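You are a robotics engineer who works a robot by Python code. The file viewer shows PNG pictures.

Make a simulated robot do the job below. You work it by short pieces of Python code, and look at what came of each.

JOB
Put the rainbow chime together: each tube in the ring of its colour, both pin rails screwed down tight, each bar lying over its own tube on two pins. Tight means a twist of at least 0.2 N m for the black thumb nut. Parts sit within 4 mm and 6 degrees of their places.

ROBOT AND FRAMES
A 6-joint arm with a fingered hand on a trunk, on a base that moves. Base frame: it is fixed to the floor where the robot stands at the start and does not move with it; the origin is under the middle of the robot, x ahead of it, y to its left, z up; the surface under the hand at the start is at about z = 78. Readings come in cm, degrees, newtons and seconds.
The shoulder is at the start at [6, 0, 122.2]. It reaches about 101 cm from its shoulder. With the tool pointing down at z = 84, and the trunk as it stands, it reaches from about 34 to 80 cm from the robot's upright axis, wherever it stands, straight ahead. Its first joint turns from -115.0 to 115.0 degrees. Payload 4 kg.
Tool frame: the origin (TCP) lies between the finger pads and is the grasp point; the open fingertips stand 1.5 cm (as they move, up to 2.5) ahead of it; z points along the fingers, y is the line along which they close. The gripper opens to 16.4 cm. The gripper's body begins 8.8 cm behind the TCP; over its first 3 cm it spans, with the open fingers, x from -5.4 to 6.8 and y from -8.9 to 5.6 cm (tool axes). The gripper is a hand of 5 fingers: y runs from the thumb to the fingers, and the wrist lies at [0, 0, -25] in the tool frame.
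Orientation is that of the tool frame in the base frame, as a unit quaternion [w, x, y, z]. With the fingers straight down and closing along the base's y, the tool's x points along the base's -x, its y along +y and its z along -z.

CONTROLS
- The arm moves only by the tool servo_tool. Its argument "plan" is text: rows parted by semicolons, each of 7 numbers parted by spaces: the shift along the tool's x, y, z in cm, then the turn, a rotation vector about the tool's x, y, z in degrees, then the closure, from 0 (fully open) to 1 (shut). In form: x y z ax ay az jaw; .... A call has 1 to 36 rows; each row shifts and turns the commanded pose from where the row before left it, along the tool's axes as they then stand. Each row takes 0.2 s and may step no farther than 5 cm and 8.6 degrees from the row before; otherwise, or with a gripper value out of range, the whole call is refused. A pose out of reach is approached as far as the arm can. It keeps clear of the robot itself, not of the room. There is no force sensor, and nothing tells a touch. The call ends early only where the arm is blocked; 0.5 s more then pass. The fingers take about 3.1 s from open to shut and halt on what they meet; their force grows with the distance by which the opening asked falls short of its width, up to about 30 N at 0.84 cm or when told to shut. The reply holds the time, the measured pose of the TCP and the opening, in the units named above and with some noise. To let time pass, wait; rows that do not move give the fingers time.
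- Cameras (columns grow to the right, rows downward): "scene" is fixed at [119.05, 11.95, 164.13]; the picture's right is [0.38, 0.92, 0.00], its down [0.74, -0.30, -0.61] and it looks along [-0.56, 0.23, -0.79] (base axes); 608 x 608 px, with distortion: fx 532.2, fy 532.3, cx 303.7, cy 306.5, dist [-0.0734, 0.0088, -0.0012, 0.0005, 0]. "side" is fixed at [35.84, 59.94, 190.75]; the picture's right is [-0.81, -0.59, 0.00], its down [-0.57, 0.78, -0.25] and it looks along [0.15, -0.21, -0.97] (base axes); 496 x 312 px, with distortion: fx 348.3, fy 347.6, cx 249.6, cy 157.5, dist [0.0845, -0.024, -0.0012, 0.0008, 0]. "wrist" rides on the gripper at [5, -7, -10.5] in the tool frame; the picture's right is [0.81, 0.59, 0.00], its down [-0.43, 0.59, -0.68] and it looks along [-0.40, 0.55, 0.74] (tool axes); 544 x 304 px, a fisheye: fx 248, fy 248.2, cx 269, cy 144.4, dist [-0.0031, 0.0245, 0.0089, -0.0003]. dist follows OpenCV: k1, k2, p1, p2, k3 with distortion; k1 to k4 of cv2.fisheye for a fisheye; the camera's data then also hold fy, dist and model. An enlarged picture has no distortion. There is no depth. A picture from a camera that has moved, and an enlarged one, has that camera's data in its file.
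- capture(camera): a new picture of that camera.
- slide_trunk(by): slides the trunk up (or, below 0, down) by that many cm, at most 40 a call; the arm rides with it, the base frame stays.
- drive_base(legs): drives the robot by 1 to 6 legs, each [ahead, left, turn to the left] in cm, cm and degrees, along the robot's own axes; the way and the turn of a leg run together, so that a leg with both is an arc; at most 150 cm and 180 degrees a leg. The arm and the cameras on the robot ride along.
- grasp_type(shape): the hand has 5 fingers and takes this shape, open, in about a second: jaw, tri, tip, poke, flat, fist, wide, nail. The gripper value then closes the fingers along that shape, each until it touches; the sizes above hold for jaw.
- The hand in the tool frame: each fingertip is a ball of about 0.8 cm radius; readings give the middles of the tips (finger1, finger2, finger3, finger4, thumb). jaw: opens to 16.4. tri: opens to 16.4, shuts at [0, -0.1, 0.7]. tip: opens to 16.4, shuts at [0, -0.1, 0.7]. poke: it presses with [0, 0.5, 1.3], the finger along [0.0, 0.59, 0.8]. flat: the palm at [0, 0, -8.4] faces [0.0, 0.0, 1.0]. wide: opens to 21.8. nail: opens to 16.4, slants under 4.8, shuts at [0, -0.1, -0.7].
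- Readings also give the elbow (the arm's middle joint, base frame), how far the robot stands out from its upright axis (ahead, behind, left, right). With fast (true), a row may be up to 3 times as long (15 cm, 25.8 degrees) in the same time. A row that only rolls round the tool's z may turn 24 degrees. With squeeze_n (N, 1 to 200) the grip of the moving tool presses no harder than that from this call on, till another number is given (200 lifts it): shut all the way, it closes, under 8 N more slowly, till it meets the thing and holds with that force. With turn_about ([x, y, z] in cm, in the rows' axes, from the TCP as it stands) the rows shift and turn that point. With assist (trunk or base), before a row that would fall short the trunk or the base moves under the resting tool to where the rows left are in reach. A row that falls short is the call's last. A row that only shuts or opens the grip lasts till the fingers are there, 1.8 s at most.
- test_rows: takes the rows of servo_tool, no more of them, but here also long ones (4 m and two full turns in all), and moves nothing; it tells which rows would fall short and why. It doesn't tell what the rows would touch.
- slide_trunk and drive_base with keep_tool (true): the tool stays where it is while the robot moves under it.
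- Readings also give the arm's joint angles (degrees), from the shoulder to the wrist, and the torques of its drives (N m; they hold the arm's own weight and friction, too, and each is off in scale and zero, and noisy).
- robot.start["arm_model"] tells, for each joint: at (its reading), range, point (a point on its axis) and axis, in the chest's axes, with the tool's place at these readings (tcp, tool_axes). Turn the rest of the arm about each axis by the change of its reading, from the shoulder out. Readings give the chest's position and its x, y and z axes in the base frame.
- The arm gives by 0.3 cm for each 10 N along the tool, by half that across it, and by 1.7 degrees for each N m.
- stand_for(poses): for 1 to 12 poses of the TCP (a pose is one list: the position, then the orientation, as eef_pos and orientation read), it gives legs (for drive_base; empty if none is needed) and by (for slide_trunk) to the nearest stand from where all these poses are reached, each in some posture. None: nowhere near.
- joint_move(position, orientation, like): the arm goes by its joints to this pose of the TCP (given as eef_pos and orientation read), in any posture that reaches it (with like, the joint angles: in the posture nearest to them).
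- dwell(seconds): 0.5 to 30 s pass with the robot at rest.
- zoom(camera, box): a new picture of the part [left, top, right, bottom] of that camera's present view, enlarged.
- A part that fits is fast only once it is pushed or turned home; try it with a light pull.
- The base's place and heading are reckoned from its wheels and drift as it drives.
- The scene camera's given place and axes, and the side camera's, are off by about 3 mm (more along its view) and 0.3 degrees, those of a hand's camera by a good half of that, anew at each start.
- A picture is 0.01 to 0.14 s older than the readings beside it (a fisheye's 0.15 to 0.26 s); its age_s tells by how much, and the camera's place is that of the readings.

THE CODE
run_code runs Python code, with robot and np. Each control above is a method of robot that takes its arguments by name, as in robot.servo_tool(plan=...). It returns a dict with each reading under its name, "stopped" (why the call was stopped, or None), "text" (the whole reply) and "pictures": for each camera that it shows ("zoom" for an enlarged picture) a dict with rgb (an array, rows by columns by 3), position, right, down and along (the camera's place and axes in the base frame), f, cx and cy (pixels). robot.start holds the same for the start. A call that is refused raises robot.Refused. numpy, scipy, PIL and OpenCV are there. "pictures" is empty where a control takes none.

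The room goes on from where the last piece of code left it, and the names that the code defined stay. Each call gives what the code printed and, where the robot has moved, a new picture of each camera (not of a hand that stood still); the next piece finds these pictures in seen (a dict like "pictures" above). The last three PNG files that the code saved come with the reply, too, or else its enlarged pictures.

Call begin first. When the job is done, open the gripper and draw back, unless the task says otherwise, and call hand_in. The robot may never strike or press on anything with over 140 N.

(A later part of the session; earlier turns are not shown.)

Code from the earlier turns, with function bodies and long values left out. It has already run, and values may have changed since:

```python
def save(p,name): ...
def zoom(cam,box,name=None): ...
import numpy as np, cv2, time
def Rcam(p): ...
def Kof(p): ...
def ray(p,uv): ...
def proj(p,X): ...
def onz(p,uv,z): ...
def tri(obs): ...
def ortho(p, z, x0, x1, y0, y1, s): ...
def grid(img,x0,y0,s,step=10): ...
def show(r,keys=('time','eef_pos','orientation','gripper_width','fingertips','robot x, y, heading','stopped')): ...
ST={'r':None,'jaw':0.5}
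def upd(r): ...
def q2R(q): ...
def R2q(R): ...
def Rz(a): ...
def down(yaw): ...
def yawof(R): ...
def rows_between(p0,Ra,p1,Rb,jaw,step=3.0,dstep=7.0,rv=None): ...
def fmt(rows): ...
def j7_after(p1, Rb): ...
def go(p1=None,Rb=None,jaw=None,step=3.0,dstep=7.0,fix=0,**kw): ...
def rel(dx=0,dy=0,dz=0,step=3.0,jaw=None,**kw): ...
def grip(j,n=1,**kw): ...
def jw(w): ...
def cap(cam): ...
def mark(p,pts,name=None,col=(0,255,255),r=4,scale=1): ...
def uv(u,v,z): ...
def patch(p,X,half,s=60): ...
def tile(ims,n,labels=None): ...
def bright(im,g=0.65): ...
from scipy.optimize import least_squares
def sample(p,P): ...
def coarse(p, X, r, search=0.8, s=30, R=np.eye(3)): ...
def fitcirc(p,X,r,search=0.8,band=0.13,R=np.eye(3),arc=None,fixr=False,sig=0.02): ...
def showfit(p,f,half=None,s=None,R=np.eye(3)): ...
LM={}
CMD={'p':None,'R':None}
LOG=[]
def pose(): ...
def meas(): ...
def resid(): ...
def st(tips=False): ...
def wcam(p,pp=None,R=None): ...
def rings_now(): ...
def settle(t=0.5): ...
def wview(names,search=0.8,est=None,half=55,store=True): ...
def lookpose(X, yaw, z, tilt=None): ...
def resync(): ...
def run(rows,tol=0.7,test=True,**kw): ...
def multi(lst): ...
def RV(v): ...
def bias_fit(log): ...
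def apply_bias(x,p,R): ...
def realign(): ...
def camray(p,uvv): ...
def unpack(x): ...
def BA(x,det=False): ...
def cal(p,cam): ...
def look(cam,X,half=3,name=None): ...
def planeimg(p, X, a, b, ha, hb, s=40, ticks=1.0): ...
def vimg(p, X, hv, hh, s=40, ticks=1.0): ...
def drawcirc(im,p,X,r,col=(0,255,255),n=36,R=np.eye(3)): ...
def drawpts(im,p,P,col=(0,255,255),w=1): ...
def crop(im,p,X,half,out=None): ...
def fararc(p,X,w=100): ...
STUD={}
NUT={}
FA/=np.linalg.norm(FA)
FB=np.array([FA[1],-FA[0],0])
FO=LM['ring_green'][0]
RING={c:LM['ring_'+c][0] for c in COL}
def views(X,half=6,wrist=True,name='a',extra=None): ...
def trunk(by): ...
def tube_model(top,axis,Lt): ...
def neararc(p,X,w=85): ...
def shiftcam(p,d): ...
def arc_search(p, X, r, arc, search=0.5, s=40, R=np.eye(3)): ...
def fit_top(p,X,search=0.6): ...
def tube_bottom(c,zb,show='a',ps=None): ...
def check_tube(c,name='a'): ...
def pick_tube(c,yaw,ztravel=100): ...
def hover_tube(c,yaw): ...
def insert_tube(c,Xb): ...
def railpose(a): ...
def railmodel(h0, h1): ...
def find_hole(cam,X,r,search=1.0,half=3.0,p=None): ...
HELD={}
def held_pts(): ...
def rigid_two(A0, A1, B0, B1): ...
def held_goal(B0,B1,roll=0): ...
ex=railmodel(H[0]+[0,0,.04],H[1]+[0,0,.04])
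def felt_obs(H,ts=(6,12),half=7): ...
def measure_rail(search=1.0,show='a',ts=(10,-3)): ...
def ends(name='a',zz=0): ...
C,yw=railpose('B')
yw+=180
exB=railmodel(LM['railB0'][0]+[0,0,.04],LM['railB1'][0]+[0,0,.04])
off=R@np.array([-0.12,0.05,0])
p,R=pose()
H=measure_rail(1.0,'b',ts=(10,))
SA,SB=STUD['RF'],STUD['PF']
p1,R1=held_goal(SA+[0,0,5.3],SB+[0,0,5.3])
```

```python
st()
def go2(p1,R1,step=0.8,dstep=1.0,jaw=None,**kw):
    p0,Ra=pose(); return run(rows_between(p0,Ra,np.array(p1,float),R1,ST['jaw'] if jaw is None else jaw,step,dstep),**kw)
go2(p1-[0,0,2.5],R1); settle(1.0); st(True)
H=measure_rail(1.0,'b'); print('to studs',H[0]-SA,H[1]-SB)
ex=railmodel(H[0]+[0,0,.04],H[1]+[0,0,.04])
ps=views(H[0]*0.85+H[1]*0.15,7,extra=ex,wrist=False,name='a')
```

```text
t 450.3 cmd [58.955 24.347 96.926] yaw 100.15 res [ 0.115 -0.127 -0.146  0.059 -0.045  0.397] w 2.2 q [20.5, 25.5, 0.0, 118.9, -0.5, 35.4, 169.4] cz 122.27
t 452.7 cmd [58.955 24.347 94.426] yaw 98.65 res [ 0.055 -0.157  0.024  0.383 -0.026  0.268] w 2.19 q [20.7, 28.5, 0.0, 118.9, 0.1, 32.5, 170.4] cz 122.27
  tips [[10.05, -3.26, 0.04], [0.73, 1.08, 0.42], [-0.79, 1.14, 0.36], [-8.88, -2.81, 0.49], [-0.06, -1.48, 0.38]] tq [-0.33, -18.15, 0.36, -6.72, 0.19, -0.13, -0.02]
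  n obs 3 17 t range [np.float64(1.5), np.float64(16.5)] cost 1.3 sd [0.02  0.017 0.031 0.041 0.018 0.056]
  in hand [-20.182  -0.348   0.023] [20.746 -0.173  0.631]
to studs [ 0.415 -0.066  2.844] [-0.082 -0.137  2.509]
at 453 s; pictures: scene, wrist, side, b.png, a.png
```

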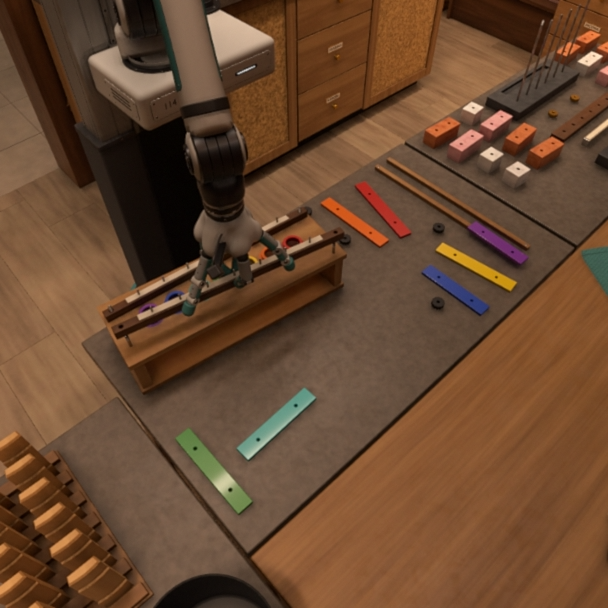

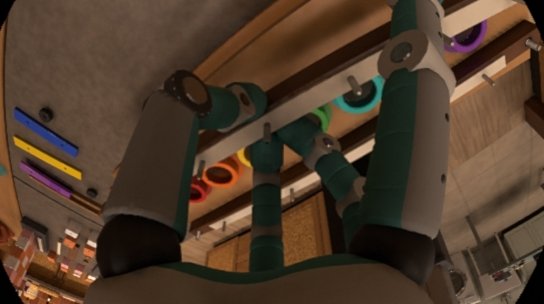

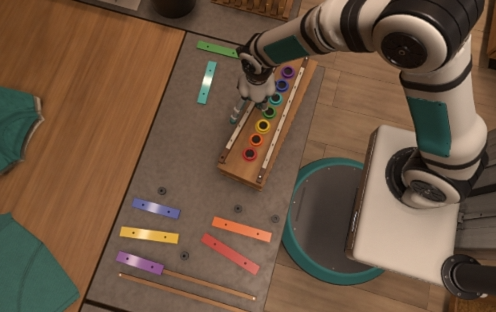

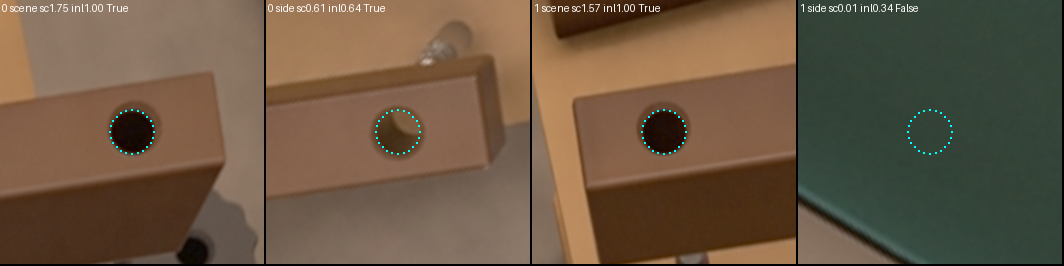

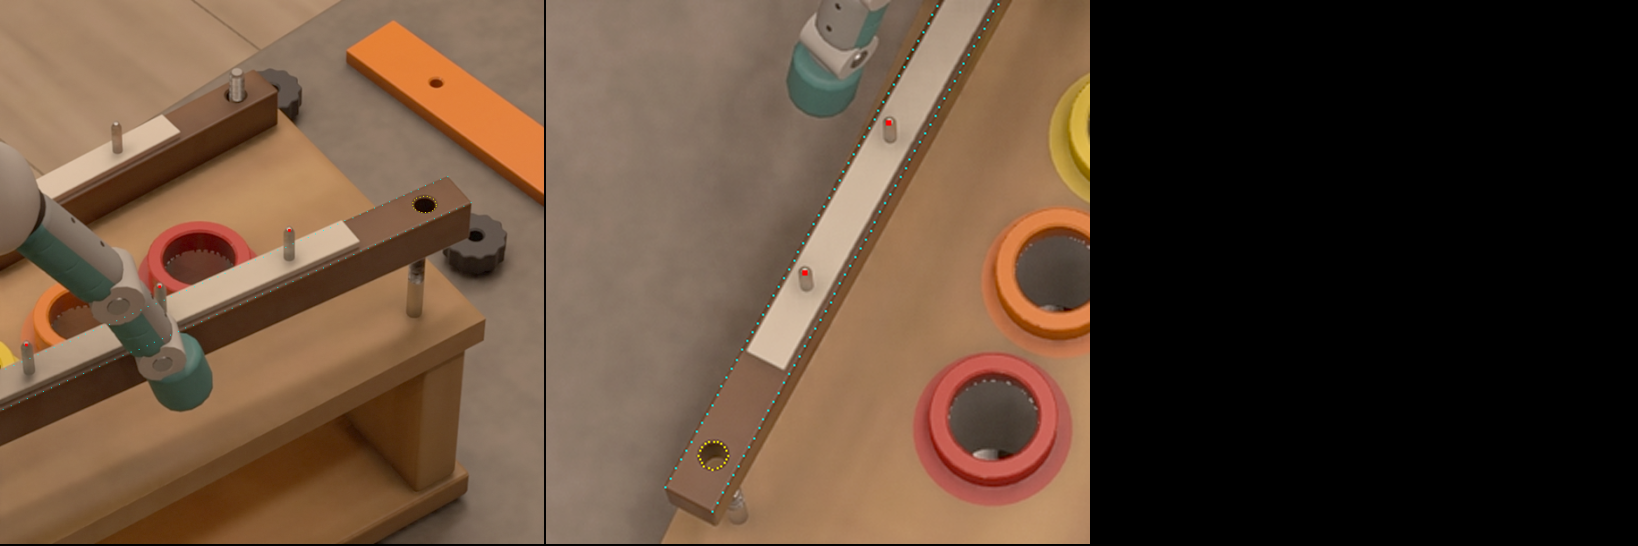

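```python
p1,R1=held_goal(SA+[0,0,2.05],SB+[0,0,2.05]); print(p1,yawof(R1),R1[:,2])
go2(p1,R1,step=0.3,dstep=0.4); settle(1.0); st(True)
H=measure_rail(0.6,'b'); print('to studs',H[0]-SA,H[1]-SB)
ends()
```

```text
[58.785 24.447 93.798] 99.35606228859561 [ 0.002 -0.013 -1.   ]
t 454.5 cmd [58.785 24.447 93.798] yaw 99.36 res [-0.005 -0.147 -0.018  0.053 -0.177 -0.11 ] w 2.19 q [20.2, 29.2, 0.0, 119.2, -1.2, 31.3, 171.6] cz 122.27
  tips [[10.05, -3.26, 0.04], [0.73, 1.08, 0.42], [-0.79, 1.14, 0.43], [-8.88, -2.81, 0.49], [-0.06, -1.48, 0.38]] tq [-0.14, -18.39, 0.63, -6.44, 0.15, -0.14, -0.07]
  n obs 3 17 t range [np.float64(1.5), np.float64(16.5)] cost 0.3 sd [0.02  0.017 0.031 0.041 0.019 0.056]
  in hand [-20.227  -0.453   0.124] [20.703 -0.061  0.605]
to studs [0.097 0.059 1.948] [-0.118  0.026  2.075]
at 455 s; pictures: scene, wrist, side, b.png, a.png
```

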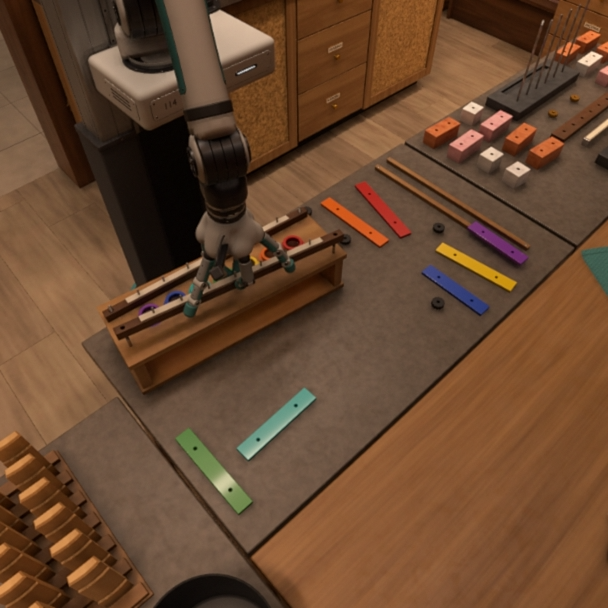

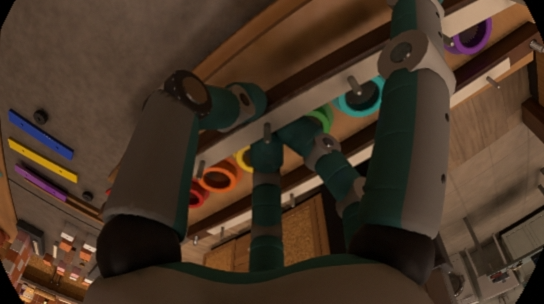

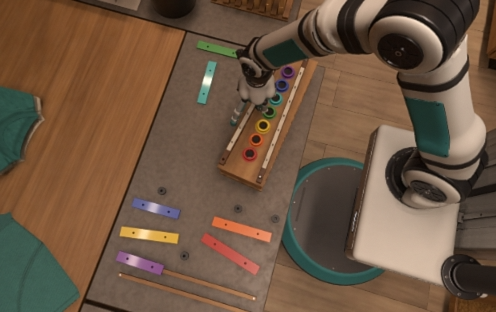

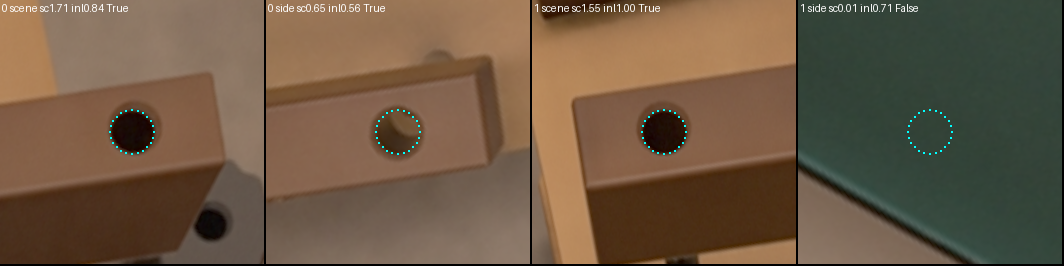

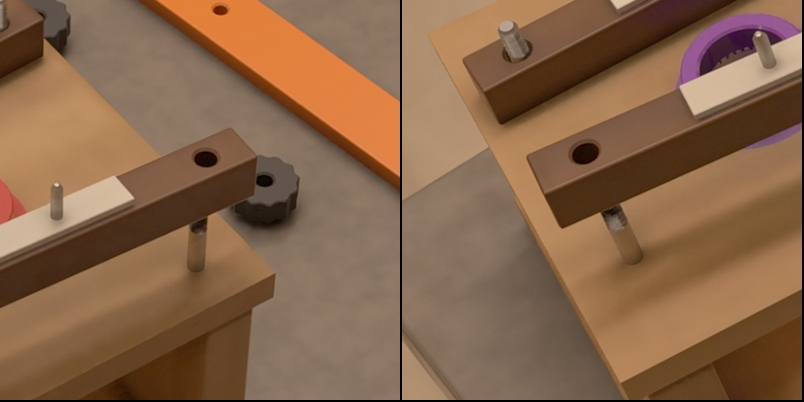

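```python
p1,R1=held_goal(SA+[0,0,1.85],SB+[0,0,1.95]); print(p1,yawof(R1),R1[:,2])
go2(p1,R1,step=0.3,dstep=0.4); settle(1.0); st()
H=measure_rail(0.5,'b'); e0,e1=H[0]-SA,H[1]-SB; print('to studs',e0,e1)
if max(np.hypot(*e0[:2]),np.hypot(*e1[:2]))<0.1:
    m_=(e0+e1)/2; go2(CMD['p']+[-m_[0]*.5,-m_[1]*.5,-0.15],CMD['R']); rel(dz=-0.85,step=0.15); settle(); st(True)
    H=measure_rail(0.8,'b'); print('to studs',H[0]-SA,H[1]-SB)
ends()
```

```text
[58.794 24.403 93.686] 99.66041669878774 [ 0.002 -0.013 -1.   ]
t 456.0 cmd [58.794 24.403 93.686] yaw 99.66 res [-0.004 -0.263 -0.046  0.001 -0.017  0.156] w 2.19 q [20.3, 29.3, 0.0, 119.2, -1.3, 31.3, 171.0] cz 122.27
  n obs 3 17 t range [np.float64(1.5), np.float64(16.5)] cost 0.5 sd [0.02  0.017 0.031 0.04  0.019 0.056]
  in hand [-20.14   -0.374   0.141] [20.79  -0.094  0.586]
to studs [-0.063 -0.099  1.834] [ 0.046 -0.08   1.971]
at 456 s; pictures: scene, wrist, side, b.png, a.png
```

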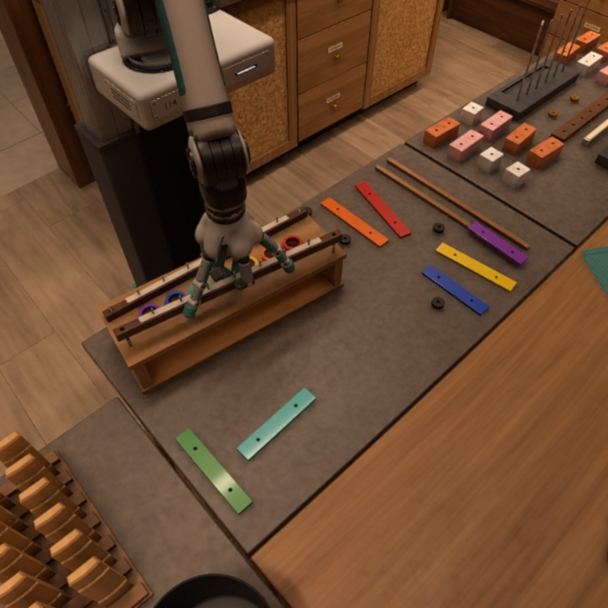

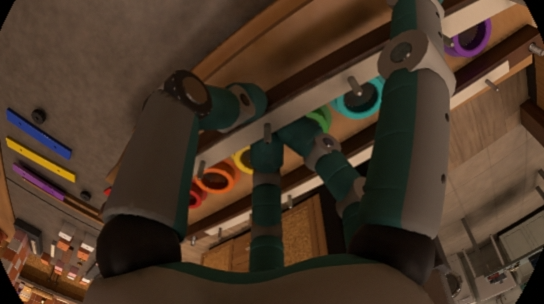

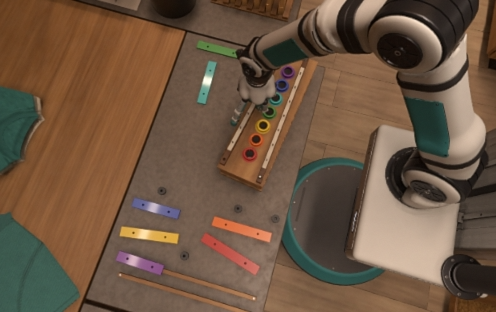

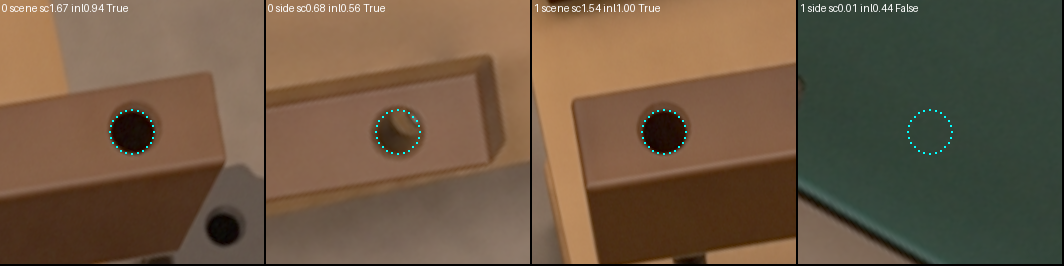

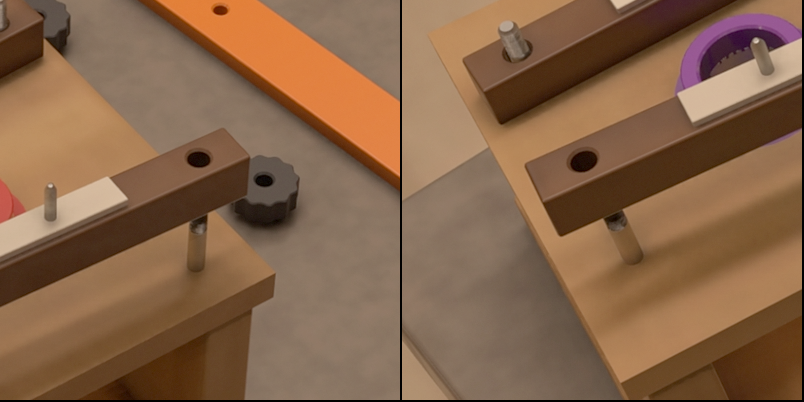

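```python
go2(CMD['p']+[0,0.045,-0.1],Rz(-0.05)@CMD['R']); rel(dz=-0.9,step=0.15); settle(); st(True)
H=measure_rail(0.9,'b'); print('to studs',H[0]-SA,H[1]-SB)
ends()
```

```text
t 458.9 cmd [58.794 24.448 92.686] yaw 99.61 res [ 0.086 -0.118 -0.066  0.001 -0.017  0.206] w 2.19 q [20.2, 30.7, 0.0, 119.0, -1.3, 30.0, 171.2] cz 122.27
  tips [[10.05, -3.26, 0.04], [0.73, 1.08, 0.42], [-0.79, 1.14, 0.43], [-8.88, -2.81, 0.49], [-0.06, -1.48, 0.38]] tq [0.19, -18.75, 0.7, -6.1, 0.23, -0.08, -0.1]
  n obs 2 17 t range [np.float64(1.5), np.float64(16.5)] cost 0.2 sd [0.024 0.019 0.035 0.046 0.02  0.063]
  in hand [-20.181  -0.342   0.182] [20.751 -0.106  0.608]
to studs [-0.084 -0.018  0.792] [0.034 0.001 0.947]
at 459 s; pictures: scene, wrist, side, b.png, a.png
```

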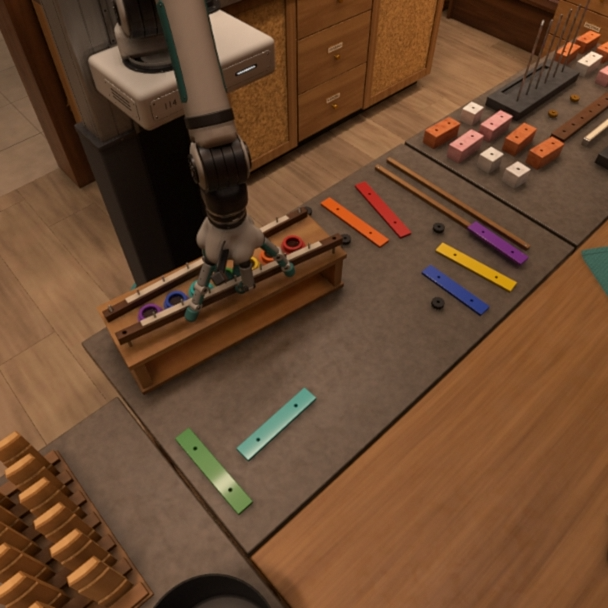

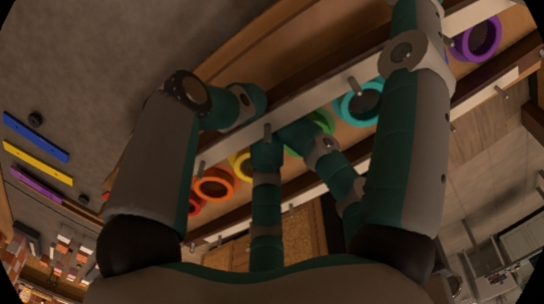

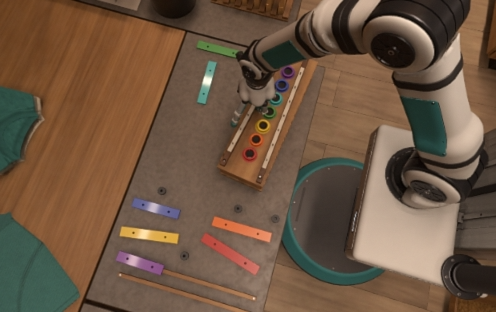

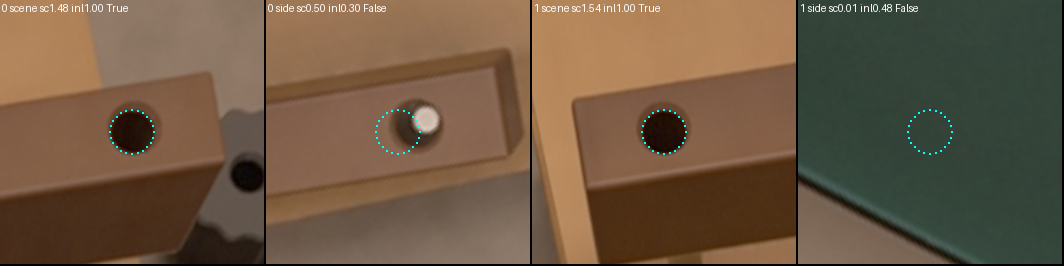

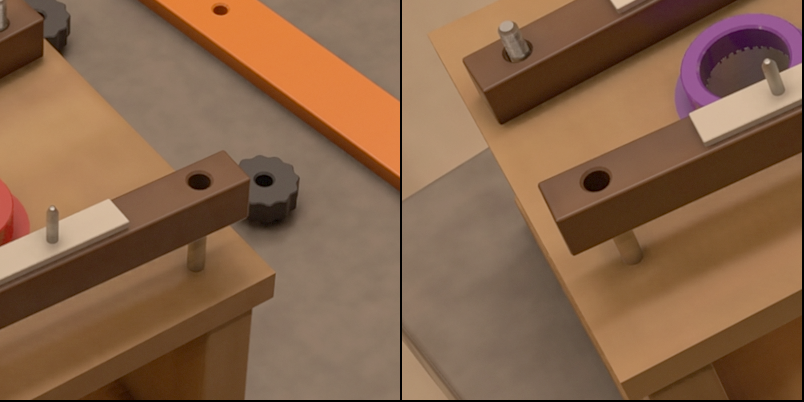

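```python
rel(dz=-1.6,step=0.25); st(); rel(dz=-0.68,step=0.15); settle(); st(True)
grip(jw(2.6)); st(True); rel(dz=3,step=0.8); go2(CMD['p']+[0,0,8],down(110),step=2,dstep=4); settle(); st()
go([52,8,108],-60); st()
p1=look('scene',RING['orange']+[0,3,0],10); p2=look('scene',RING['blue']-[0,3,0],10)
save(tile([bright(p1['rgb']),bright(p2['rgb'])],2),'a.png')
```

```text
t 460.5 cmd [58.794 24.448 91.085] yaw 99.61 res [ 0.126 -0.128 -0.095  0.001 -0.017  0.206] w 2.22 q [20.2, 32.9, 0.0, 118.7, -1.4, 28.2, 171.3] cz 122.27
t 462.2 cmd [58.794 24.447 90.405] yaw 99.61 res [ 0.056 -0.117  0.115  0.001 -0.017  0.206] w 2.22 q [20.2, 33.8, 0.0, 118.4, -1.4, 27.5, 171.4] cz 122.27
  tips [[10.05, -3.26, 0.04], [0.73, 1.08, 0.42], [-0.84, 1.17, 0.46], [-8.88, -2.81, 0.49], [-0.06, -1.48, 0.38]] tq [-0.07, -18.74, 0.36, -6.23, 0.16, -0.23, -0.09]
t 462.9 cmd [58.794 24.447 90.405] yaw 99.61 res [ 0.056 -0.127  0.115  0.001 -0.017  0.206] w 2.4 q [20.2, 33.8, 0.0, 118.5, -1.4, 27.5, 171.4] cz 122.27
  tips [[10.05, -3.26, 0.04], [0.91, 1.3, 0.49], [-0.92, 1.24, 0.48], [-8.88, -2.81, 0.49], [-0.01, -1.67, 0.51]] tq [-0.33, -18.1, 0.83, -6.13, 0.11, -0.33, -0.02]
t 465.9 cmd [ 58.794  24.447 101.405] yaw 110.00 res [-0.024 -0.207 -0.005  0.281 -0.197  0.269] w 2.56 q [20.8, 19.6, 0.0, 119.3, 0.4, 40.9, 158.8] cz 122.2
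t 472.8 cmd [ 52.      8.    107.999] yaw -60.00 res [-0.03  -0.35  -0.209  0.042 -0.156  0.255] w 2.56 q [43.8, 8.4, 0.0, 122.9, 0.1, 48.5, -54.0] cz 122.3
at 473 s; pictures: scene, wrist, side, a.png
```

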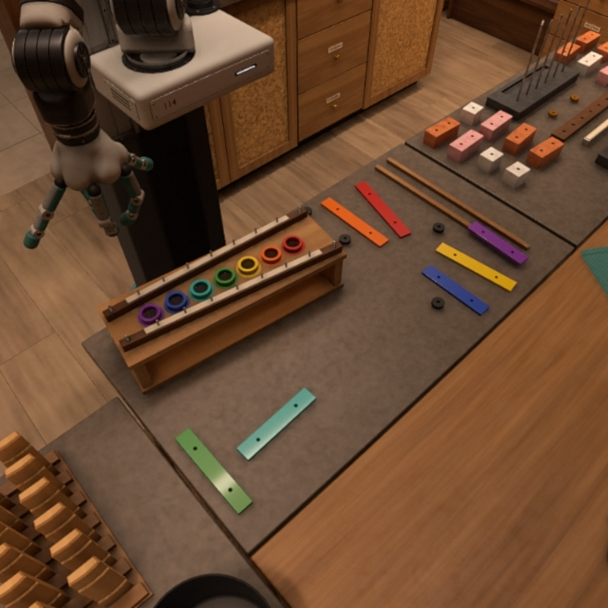

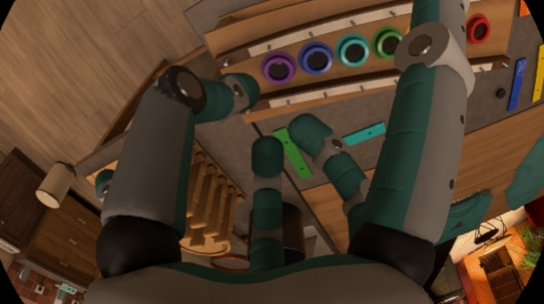

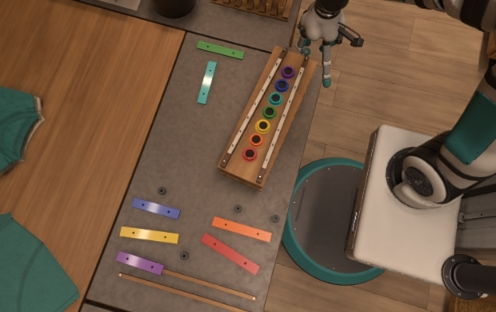

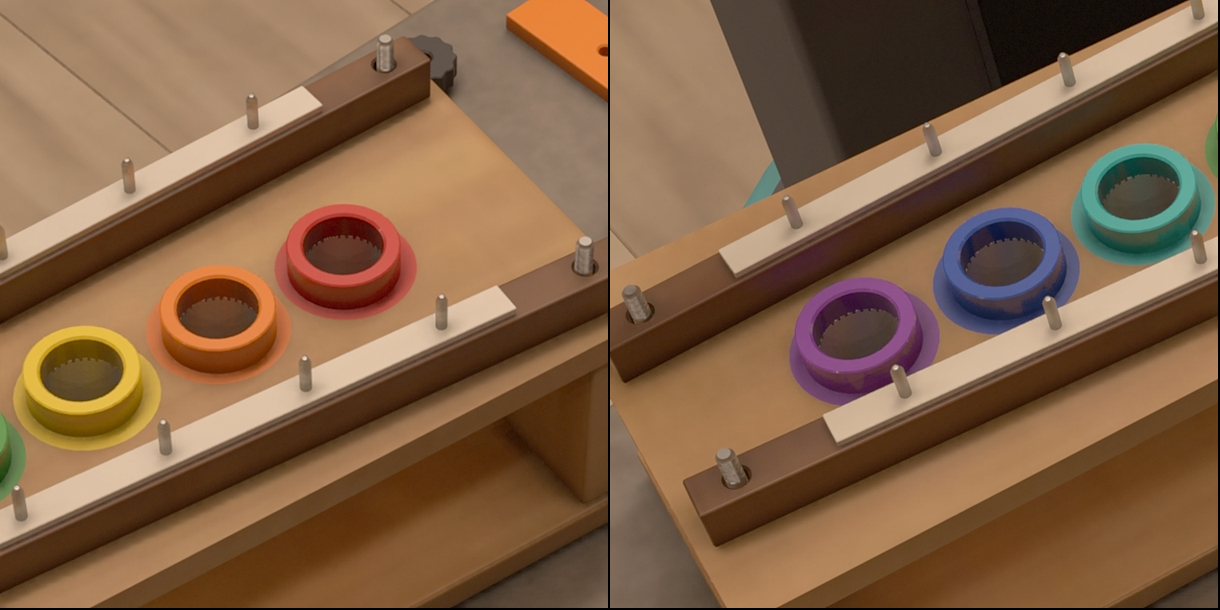

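```python
def realign(n=None):
    if n: del LOG[:-n]
    x,sd=bias_fit(LOG); k=len(LOG)
    CMD['p'],CMD['R']=apply_bias(x,CMD['p'],CMD['R'])
    for i,(p,R,e,q) in enumerate(LOG):
        p2,R2=apply_bias(x,p,R); LOG[i]=(p2,R2,np.r_[p+e[:3]-p2,e[3:]-x[3:]],q)
    return x,sd,k
print(np.array([l[2] for l in LOG[-45:]]))
p=look('side',FO+FA*22,22); im1=planeimg(p,FO+FA*22,FB,FA,11,14,20)
im2=planeimg(p,np.r_[(FO+FA*22)[:2],78.5],FB,FA,11,14,20)
save(tile([im1,im2],2),'a.png')
for c in NUT:
    f=find_hole('scene',NUT[c]-[0,0,0.05],0.3,0.6); print(c,f['X']-NUT[c],f['score'],f['inl'])
```

```text
[[-0.06   0.057  0.027  0.035 -0.063  0.275]
 [-0.008  0.028 -0.063  0.092  0.037  0.275]
 [ 0.002  0.128  0.037  0.035 -0.063  0.275]
 [-0.115  0.141 -0.093  0.035 -0.063  0.275]
 [ 0.059  0.023  0.006  0.035 -0.063  0.275]
 [-0.106  0.08   0.095  0.035 -0.063  0.275]
 [ 0.08   0.12   0.03   0.218 -0.134 -0.098]
 [-0.066  0.051 -0.04  -0.03   0.159  0.033]
 [-0.006 -0.009 -0.28  -0.03   0.159  0.192]
 [-0.116  0.081 -0.1   -0.095  0.065  0.192]
 [-0.136  0.071 -0.06  -0.095  0.065  0.192]
 [-0.106  0.071 -0.08  -0.095  0.065  0.192]
 [-0.146  0.231  0.1   -0.095  0.065  0.192]
 [-0.066 -0.068 -0.    -0.001 -0.     0.192]
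 [ 0.083 -0.032  0.096 -0.02   0.321  0.147]
 [ 0.073  0.168  0.156  0.253  0.112  0.219]
 [ 0.111  0.114 -0.035  0.387 -0.001  0.335]
 [-0.099 -0.025  0.035  0.387 -0.001  0.335]
 [ 0.071  0.074  0.005  0.387 -0.001  0.335]
 [ 0.011 -0.006 -0.115  0.387 -0.001  0.335]
 [-0.059  0.084 -0.005  0.387 -0.001  0.335]
 [-0.019  0.014  0.025  0.387 -0.001  0.335]
 [ 0.041  0.014  0.005  0.387 -0.001  0.335]
 [ 0.001  0.154 -0.045  0.478 -0.071  0.336]
 [-0.15  -0.046  0.025  0.478 -0.071  0.336]
 [-0.01  -0.08   0.12   0.081  0.141  0.269]
 [-0.124  0.075  0.02   0.057  0.1    0.028]
 [-0.154 -0.055 -0.15  -0.065  0.318  0.206]
 [-0.011 -0.006 -0.13  -0.002  0.413  0.364]
 [-0.021 -0.006 -0.13  -0.002  0.413  0.364]
 [-0.021 -0.006 -0.14  -0.002  0.413  0.364]
 [ 0.119  0.024 -0.07  -0.002  0.413  0.364]
 [-0.06   0.11  -0.     0.254 -0.026  0.429]
 [ 0.115 -0.127 -0.146  0.059 -0.045  0.397]
 [ 0.045 -0.167  0.014  0.371  0.135  0.268]
 [-0.035 -0.157 -0.018  0.053 -0.177 -0.11 ]
 [ 0.006 -0.263 -0.046  0.163 -0.003  0.318]
 [-0.074 -0.188 -0.076  0.001 -0.017  0.206]
 [ 0.086 -0.118 -0.086  0.001 -0.017  0.206]
 [ 0.126 -0.128 -0.095  0.001 -0.017  0.206]
 [ 0.056 -0.117  0.115  0.001 -0.017  0.206]
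 [ 0.056 -0.127  0.115  0.001 -0.017  0.206]
 [ 0.116 -0.117 -0.175  0.001 -0.017  0.206]
 [-0.104 -0.227 -0.015  0.15  -0.385  0.204]
 [-0.03  -0.35  -0.209  0.042 -0.156  0.255]]
n1 [-0.165  0.456 -0.05 ] 0.21889328956604004 0.5555555555555556
n2 [-0.01  -0.011 -0.05 ] 1.6887507438659668 0.8333333333333334
n3 [ 0.003  0.004 -0.05 ] 1.5697722434997559 0.8666666666666667
n4 [ 0.025 -0.014 -0.05 ] 1.6457228660583496 0.8444444444444444
at 473 s; pictures: a.png
```

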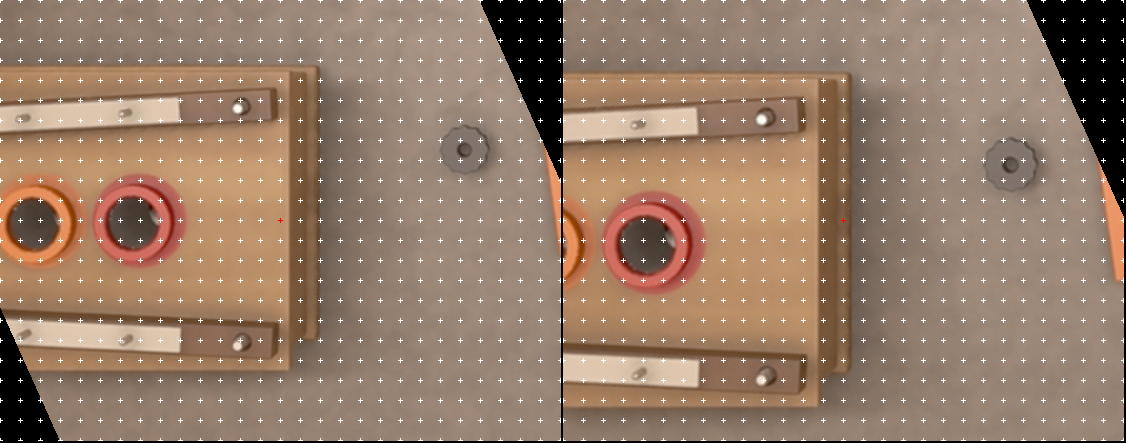

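```python
print(realign(12))
upd(robot.grasp_type(shape='jaw')); ST['jaw']=0
lib15=r'''
def see_nut(X,search=0.5,half=2.5):
    p=look('wrist',X,half); f=find_hole('wrist',np.array(X)-[0,0,0.06],0.3,search,p=p); f['X']=f['X']+[0,0,0.06]
    return f
def approach_nut(n,yaw,w=4.2,zt=99):
    X=NUT[n].copy(); p0=CMD['p']
    if p0[2]<zt-0.01: go([p0[0],p0[1],zt])
    go([X[0],X[1],zt],yaw,jaw=jw(w)); go([X[0],X[1],X[2]+3],step=2); settle()
    f=see_nut(X); print('above',n,f['X']-X,'%.2f %.2f'%(f['score'],f['inl']))
    if f['score']<0.3 or np.linalg.norm(f['X']-X)>0.45: save(bright(f['p']['rgb']),'err.png'); raise RuntimeError('nut not where expected')
    return f
'''
open('lib15.py','w').write(lib15); exec(lib15)
go([60,30,106],-60,jaw=jw(4.2))
f=approach_nut('n4',-60); X=f['X']; st(True)
go([X[0],X[1],80.0],step=0.8); settle(); f=see_nut(X); print(f['X']-X,f['score'],f['inl']); st(True)
ps=views(X,4,extra=lambda im,p:(drawcirc(im,p,X,1.3),drawcirc(im,p,X,0.4)))
```

```text
(array([-0.014, -0.171, -0.044,  0.067, -0.056,  0.222]), array([0.858, 0.667, 1.051, 0.758, 0.877, 0.811]), 12)
above n4 [-0.25  -0.069  0.   ] 0.88 0.44
t 482.4 cmd [68.534 62.2   82.529] yaw -60.00 res [ 0.226  0.17   0.101 -0.058 -0.099 -0.257] w 4.16 q [-14.3, 67.6, 0.0, 64.9, -0.1, 47.4, 4.7] cz 122.28
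  tips [[2.77, -0.88, 0.69], [1.63, 2.34, 0.71], [-1.75, 2.27, 0.59], [-2.85, -0.89, 0.7], [-0.01, -2.87, 0.73]] tq [-0.42, -27.5, 0.18, -7.8, 0.26, -0.04, -0.07]
[ 0.076 -0.031  0.   ] 0.9512615203857422 0.45555555555555555
t 484.0 cmd [68.285 62.131 80.   ] yaw -60.00 res [ 0.035  0.159  0.01  -0.058 -0.099 -0.257] w 4.16 q [-14.4, 70.2, 0.0, 63.9, -0.1, 45.8, 4.8] cz 122.28
  tips [[2.77, -0.88, 0.69], [1.63, 2.34, 0.71], [-1.75, 2.27, 0.59], [-2.85, -0.89, 0.7], [-0.01, -2.87, 0.73]] tq [-0.22, -27.67, 0.63, -7.99, 0.25, -0.04, -0.04]
at 484 s; pictures: scene, wrist, side, a.png
```

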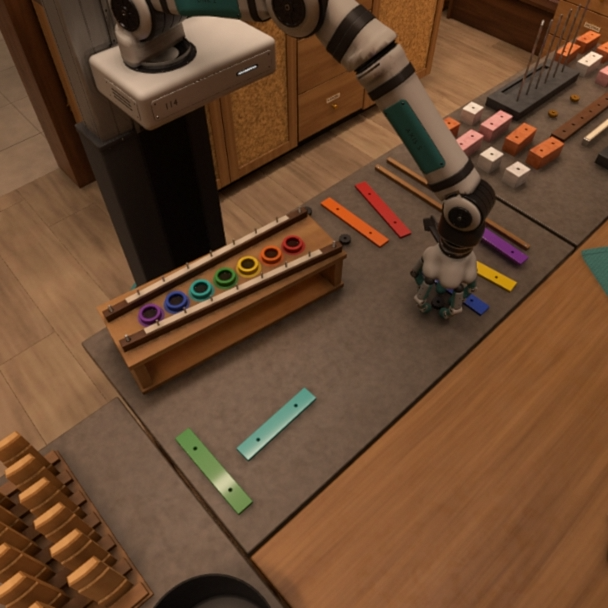

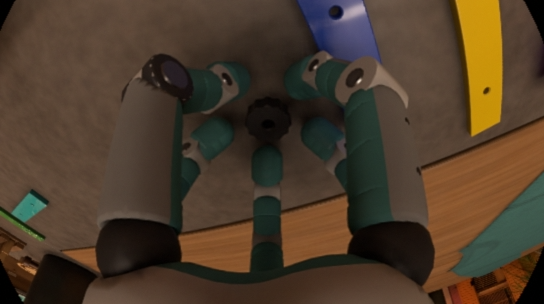

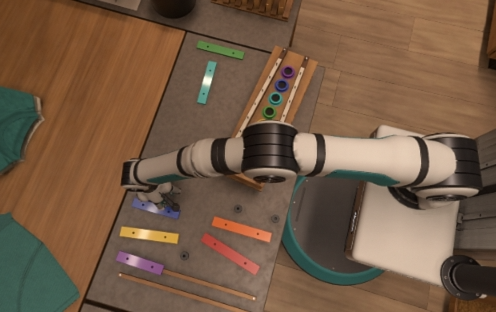

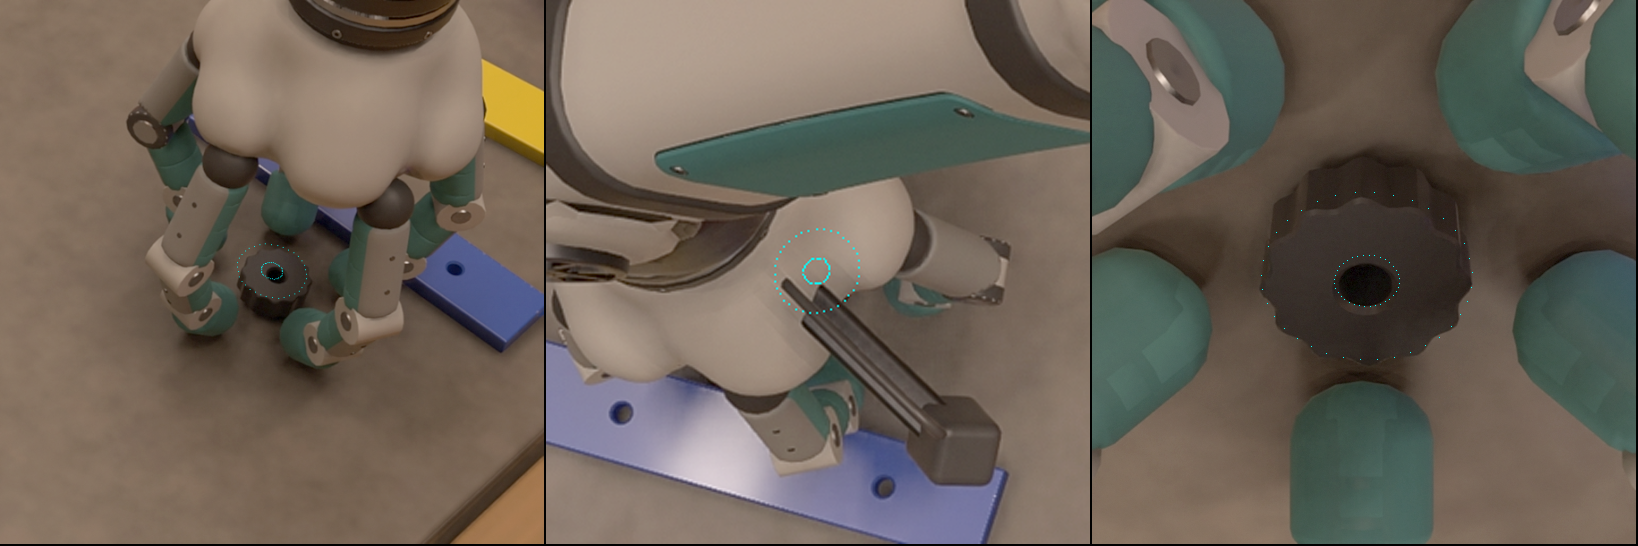

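```python
rel(0.05,-0.02,0); grip(jw(3.5)); st(True)
def tq(n=4):
    T=[]
    for i in range(n):
        r=upd(robot.dwell(seconds=0.5)); T.append(r['joint torques'])
    return np.mean(T,0)
print(tq(3))
for k in range(3):
    rel(dz=-0.12); t=tq(3); print(CMD['p'][2],resid()[2],t,np.array(ST['r']['fingertips'])[:,2])
ps=views(X,4)
```

```text
t 485.2 cmd [68.335 62.111 80.   ] yaw -60.00 res [-0.005  0.189  0.04  -0.058 -0.099 -0.257] w 3.41 q [-14.4, 70.2, 0.0, 63.9, -0.1, 45.8, 4.8] cz 122.28
  tips [[1.81, -0.53, 0.3], [1.18, 1.48, 0.42], [-1.18, 1.47, 0.47], [-1.92, -0.69, 0.33], [0.01, -1.98, 0.43]] tq [-0.14, -26.98, 0.31, -7.6, 0.18, 0.17, -0.08]
[ -0.263 -27.317   0.643  -7.81    0.193   0.033  -0.083]
79.8798170358322 0.0001829641677915106 [ -0.22  -27.36    0.567  -7.827   0.22   -0.05   -0.053] [0.61 0.76 0.55 0.73 0.64]
79.75981703583393 0.10018296416606631 [ -0.31  -27.323   0.687  -7.703   0.187  -0.003  -0.063] [0.61 0.76 0.55 0.73 0.64]
79.63981703583566 0.08018296416433657 [ -0.293 -27.53    0.277  -7.907   0.247   0.02   -0.077] [0.61 0.76 0.55 0.73 0.64]
at 493 s; pictures: scene, wrist, side, a.png
```

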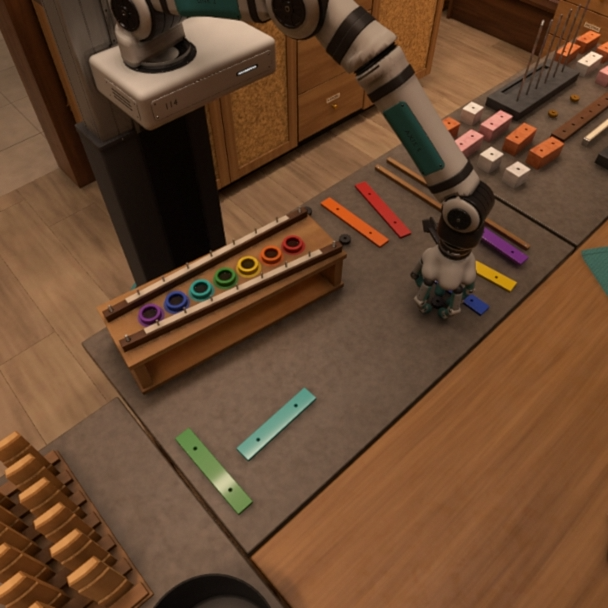

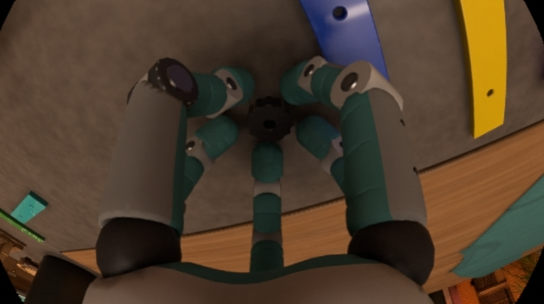

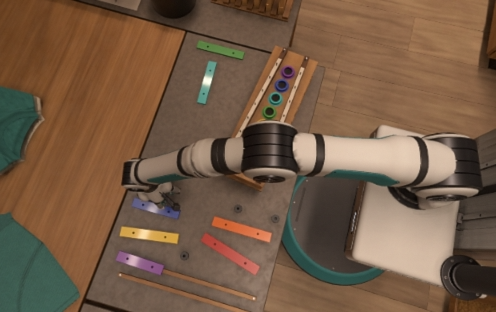

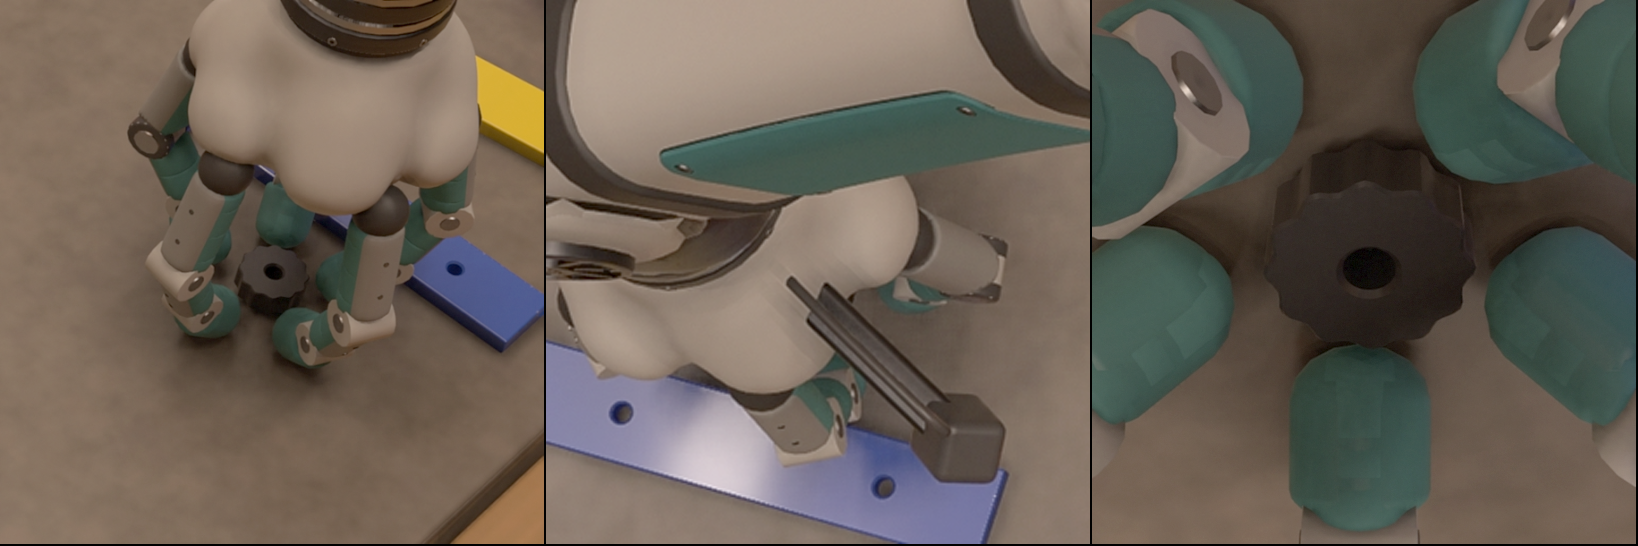

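```python
rel(dz=0.1); grip(1.0,2,squeeze_n=8); settle(); st(True)
Xn=np.r_[CMD['p'][:2],79.53]; f=see_nut(Xn); print(CMD['R'].T@(f['X']-CMD['p']),f['score'],f['inl'])
rel(dz=2.4,step=0.8); settle(); st(True)
Xn=CMD['p']-[0,0,0.21]; f=see_nut(Xn); print(CMD['R'].T@(f['X']-CMD['p']),f['score'],f['inl'])
ps=views(Xn,4,extra=lambda im,p:(drawcirc(im,p,f['X'],1.3),drawcirc(im,p,f['X'],0.4)))
```

```text
t 495.1 cmd [68.335 62.111 79.74 ] yaw -60.00 res [ 0.085 -0.021  0.21  -0.058 -0.099 -0.257] w 2.13 q [-14.2, 70.4, 0.0, 64.0, -0.1, 45.5, 4.7] cz 122.28
  tips [[1.84, -0.47, 0.63], [1.11, 1.44, 0.66], [-1.18, 1.36, 0.64], [-1.77, -0.59, 0.61], [0.03, -1.81, 0.58]] tq [-0.43, -27.07, 0.83, -7.85, 0.21, -0.02, -0.08]
[ 0.067 -0.145  0.21 ] 0.8291518688201904 0.43333333333333335
t 496.8 cmd [68.335 62.111 82.14 ] yaw -60.00 res [ 0.045  0.119 -0.08  -0.058 -0.099 -0.257] w 2.13 q [-14.3, 67.6, 0.0, 65.6, -0.1, 46.7, 4.7] cz 122.28
  tips [[1.8, -0.61, 0.64], [1.11, 1.44, 0.66], [-1.08, 1.47, 0.57], [-1.77, -0.59, 0.61], [0.03, -1.81, 0.58]] tq [0.03, -26.67, 0.74, -8.03, 0.18, -0.03, 0.0]
[ 0.083 -0.151  0.21 ] 0.6545615196228027 0.4222222222222222
at 497 s; pictures: scene, wrist, side, a.png
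```

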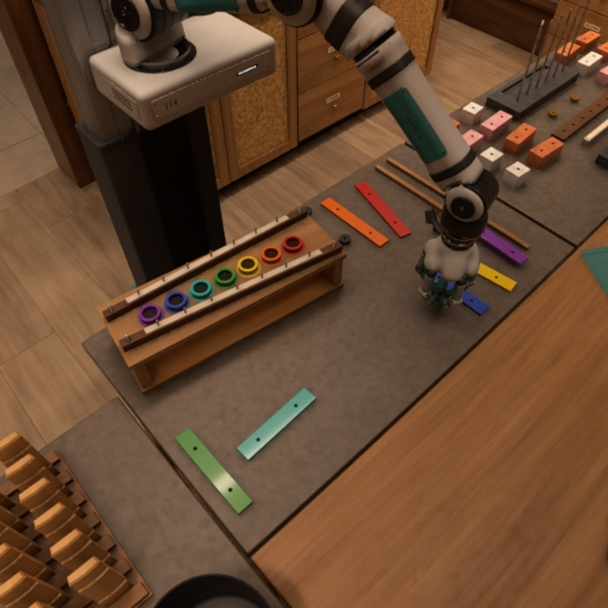

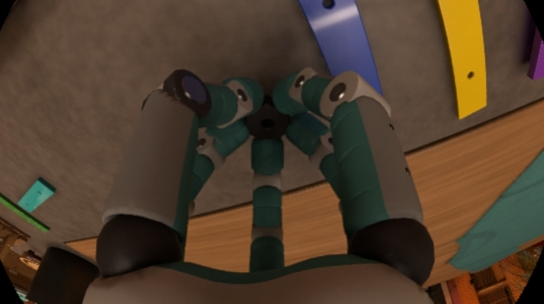

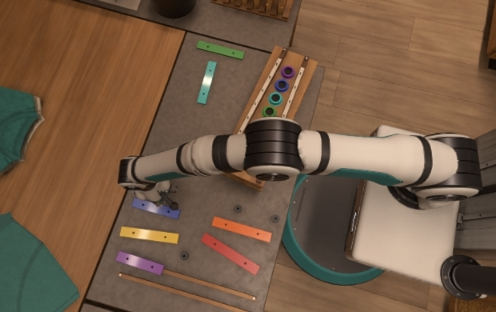

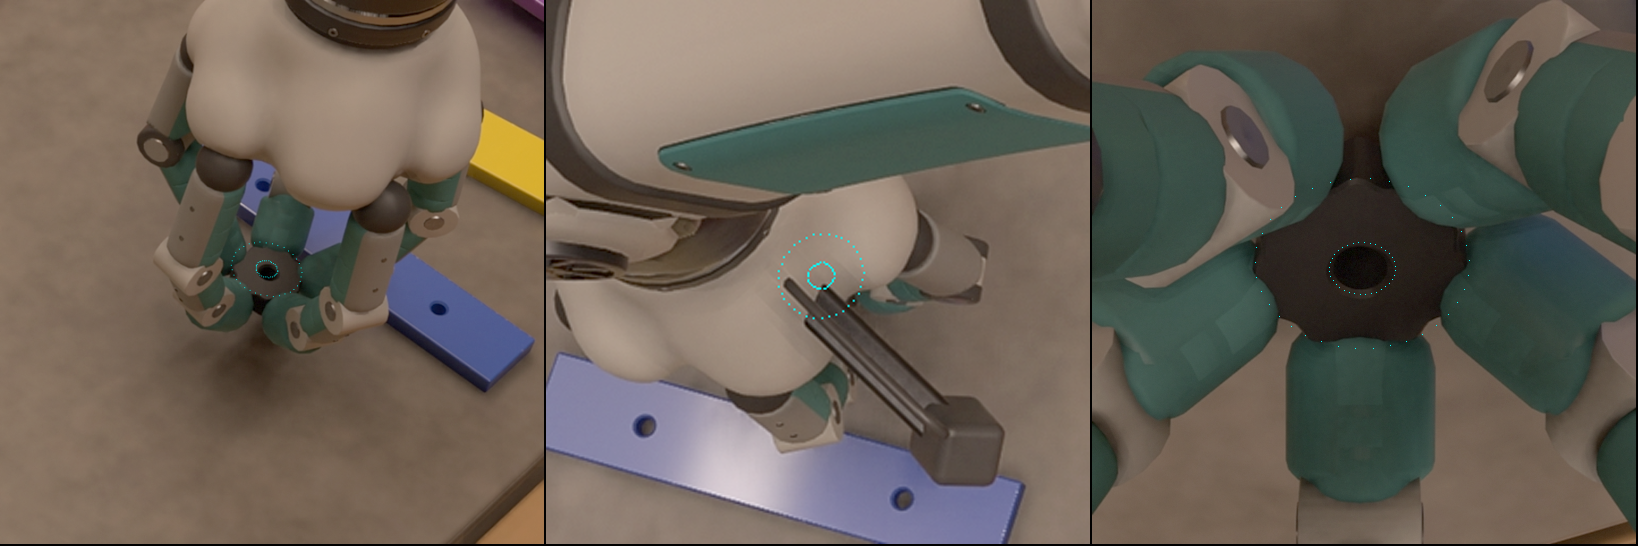

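```python
lib16=r'''
NH={'top':0.4}
def see_stud(S,search=0.5):
    p=look('wrist',S,2.5); 
    s=40; h=search+0.5; g=np.arange(-h,h+1e-6,1/s); A,B=np.meshgrid(g,g,indexing='ij')
    f=fitcirc(p,S,0.205,search,band=0.06,fixr=True); f['p']=p; return f
def nut_scene(search=0.5):
    X=CMD['p']-[0,0,NH['top']+0.06]; f=find_hole('scene',X,0.3,search,half=2.5); f['X']=f['X']+[0,0,0.06]; return f
def nut_inhand():
    Xn=CMD['p']-[0,0,NH['top']]; f=see_nut(Xn); f['h']=CMD['R'].T@(f['X']-CMD['p']); return f
def nut_delta(S,show='a'):
    # where the hand really is, against its commanded place
    fs=see_stud(S); fn=nut_scene(); fh=nut_inhand()
    cw=fs['p']['position']; rs=ray(fs['p'],fs['uv']); rn=ray(fn['p'],fn['uv']); rh=ray(fh['p'],fh['uv']); p0=CMD['p']
    def res(x):
        d=x[:3]; N=x[3:]; out=list(np.cross(S-(cw+d),rs)/0.04)+list(np.cross(N-[0,0,.06]-fn['p']['position'],rn)/0.03)+list(np.cross(N-[0,0,.06]-(cw+d),rh)/0.03)
        out+=list((N-(p0+d))[:2]/0.08)+list(d/0.3); return out
    s=least_squares(res,np.r_[0,0,0,fn['X']]); d=s.x[:3]; N=s.x[3:]
    print('  stud seen',fs['X']-S,'%.2f'%fs['inl'],'| nut by scene',fn['X']-p0,'%.2f'%fn['score'],'| in hand',fh['h'],'%.2f'%fh['score'])
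    print('  hand offset',d,'nut top - cmd',N-p0,'nut to stud',N-S,'cost %.1f'%s.cost,'res',resid()[:3])
    if show: save(tile([showfit(f['p'],f,1.8,90) for f in (fs,fn,fh)],3),show+'.png')
    return d,N
'''
open('lib16.py','w').write(lib16); exec(lib16)
S=STUD['RF']
rel(dz=17); go([S[0],S[1],98.5],27.8); settle(); st()
d,N=nut_delta(S)
```

```text
t 502.0 cmd [55.848 44.417 98.5  ] yaw 27.80 res [ 0.072  0.143  0.04  -0.     0.    -0.255] w 2.09 q [-5.0, 24.6, 0.0, 116.6, 0.1, 38.6, -92.5] cz 122.34
  stud seen [ 0.032 -0.119  0.   ] 1.00 | nut by scene [-0.091  0.061 -0.4  ] 0.98 | in hand [-0.047 -0.013  0.4  ] 0.43
  hand offset [-0.036  0.069  0.047] nut top - cmd [-0.001  0.028 -0.301] nut to stud [-0.001  0.028  6.746] cost 0.6 res [0.072 0.143 0.04 ]
at 502 s; pictures: scene, wrist, side, a.png
```

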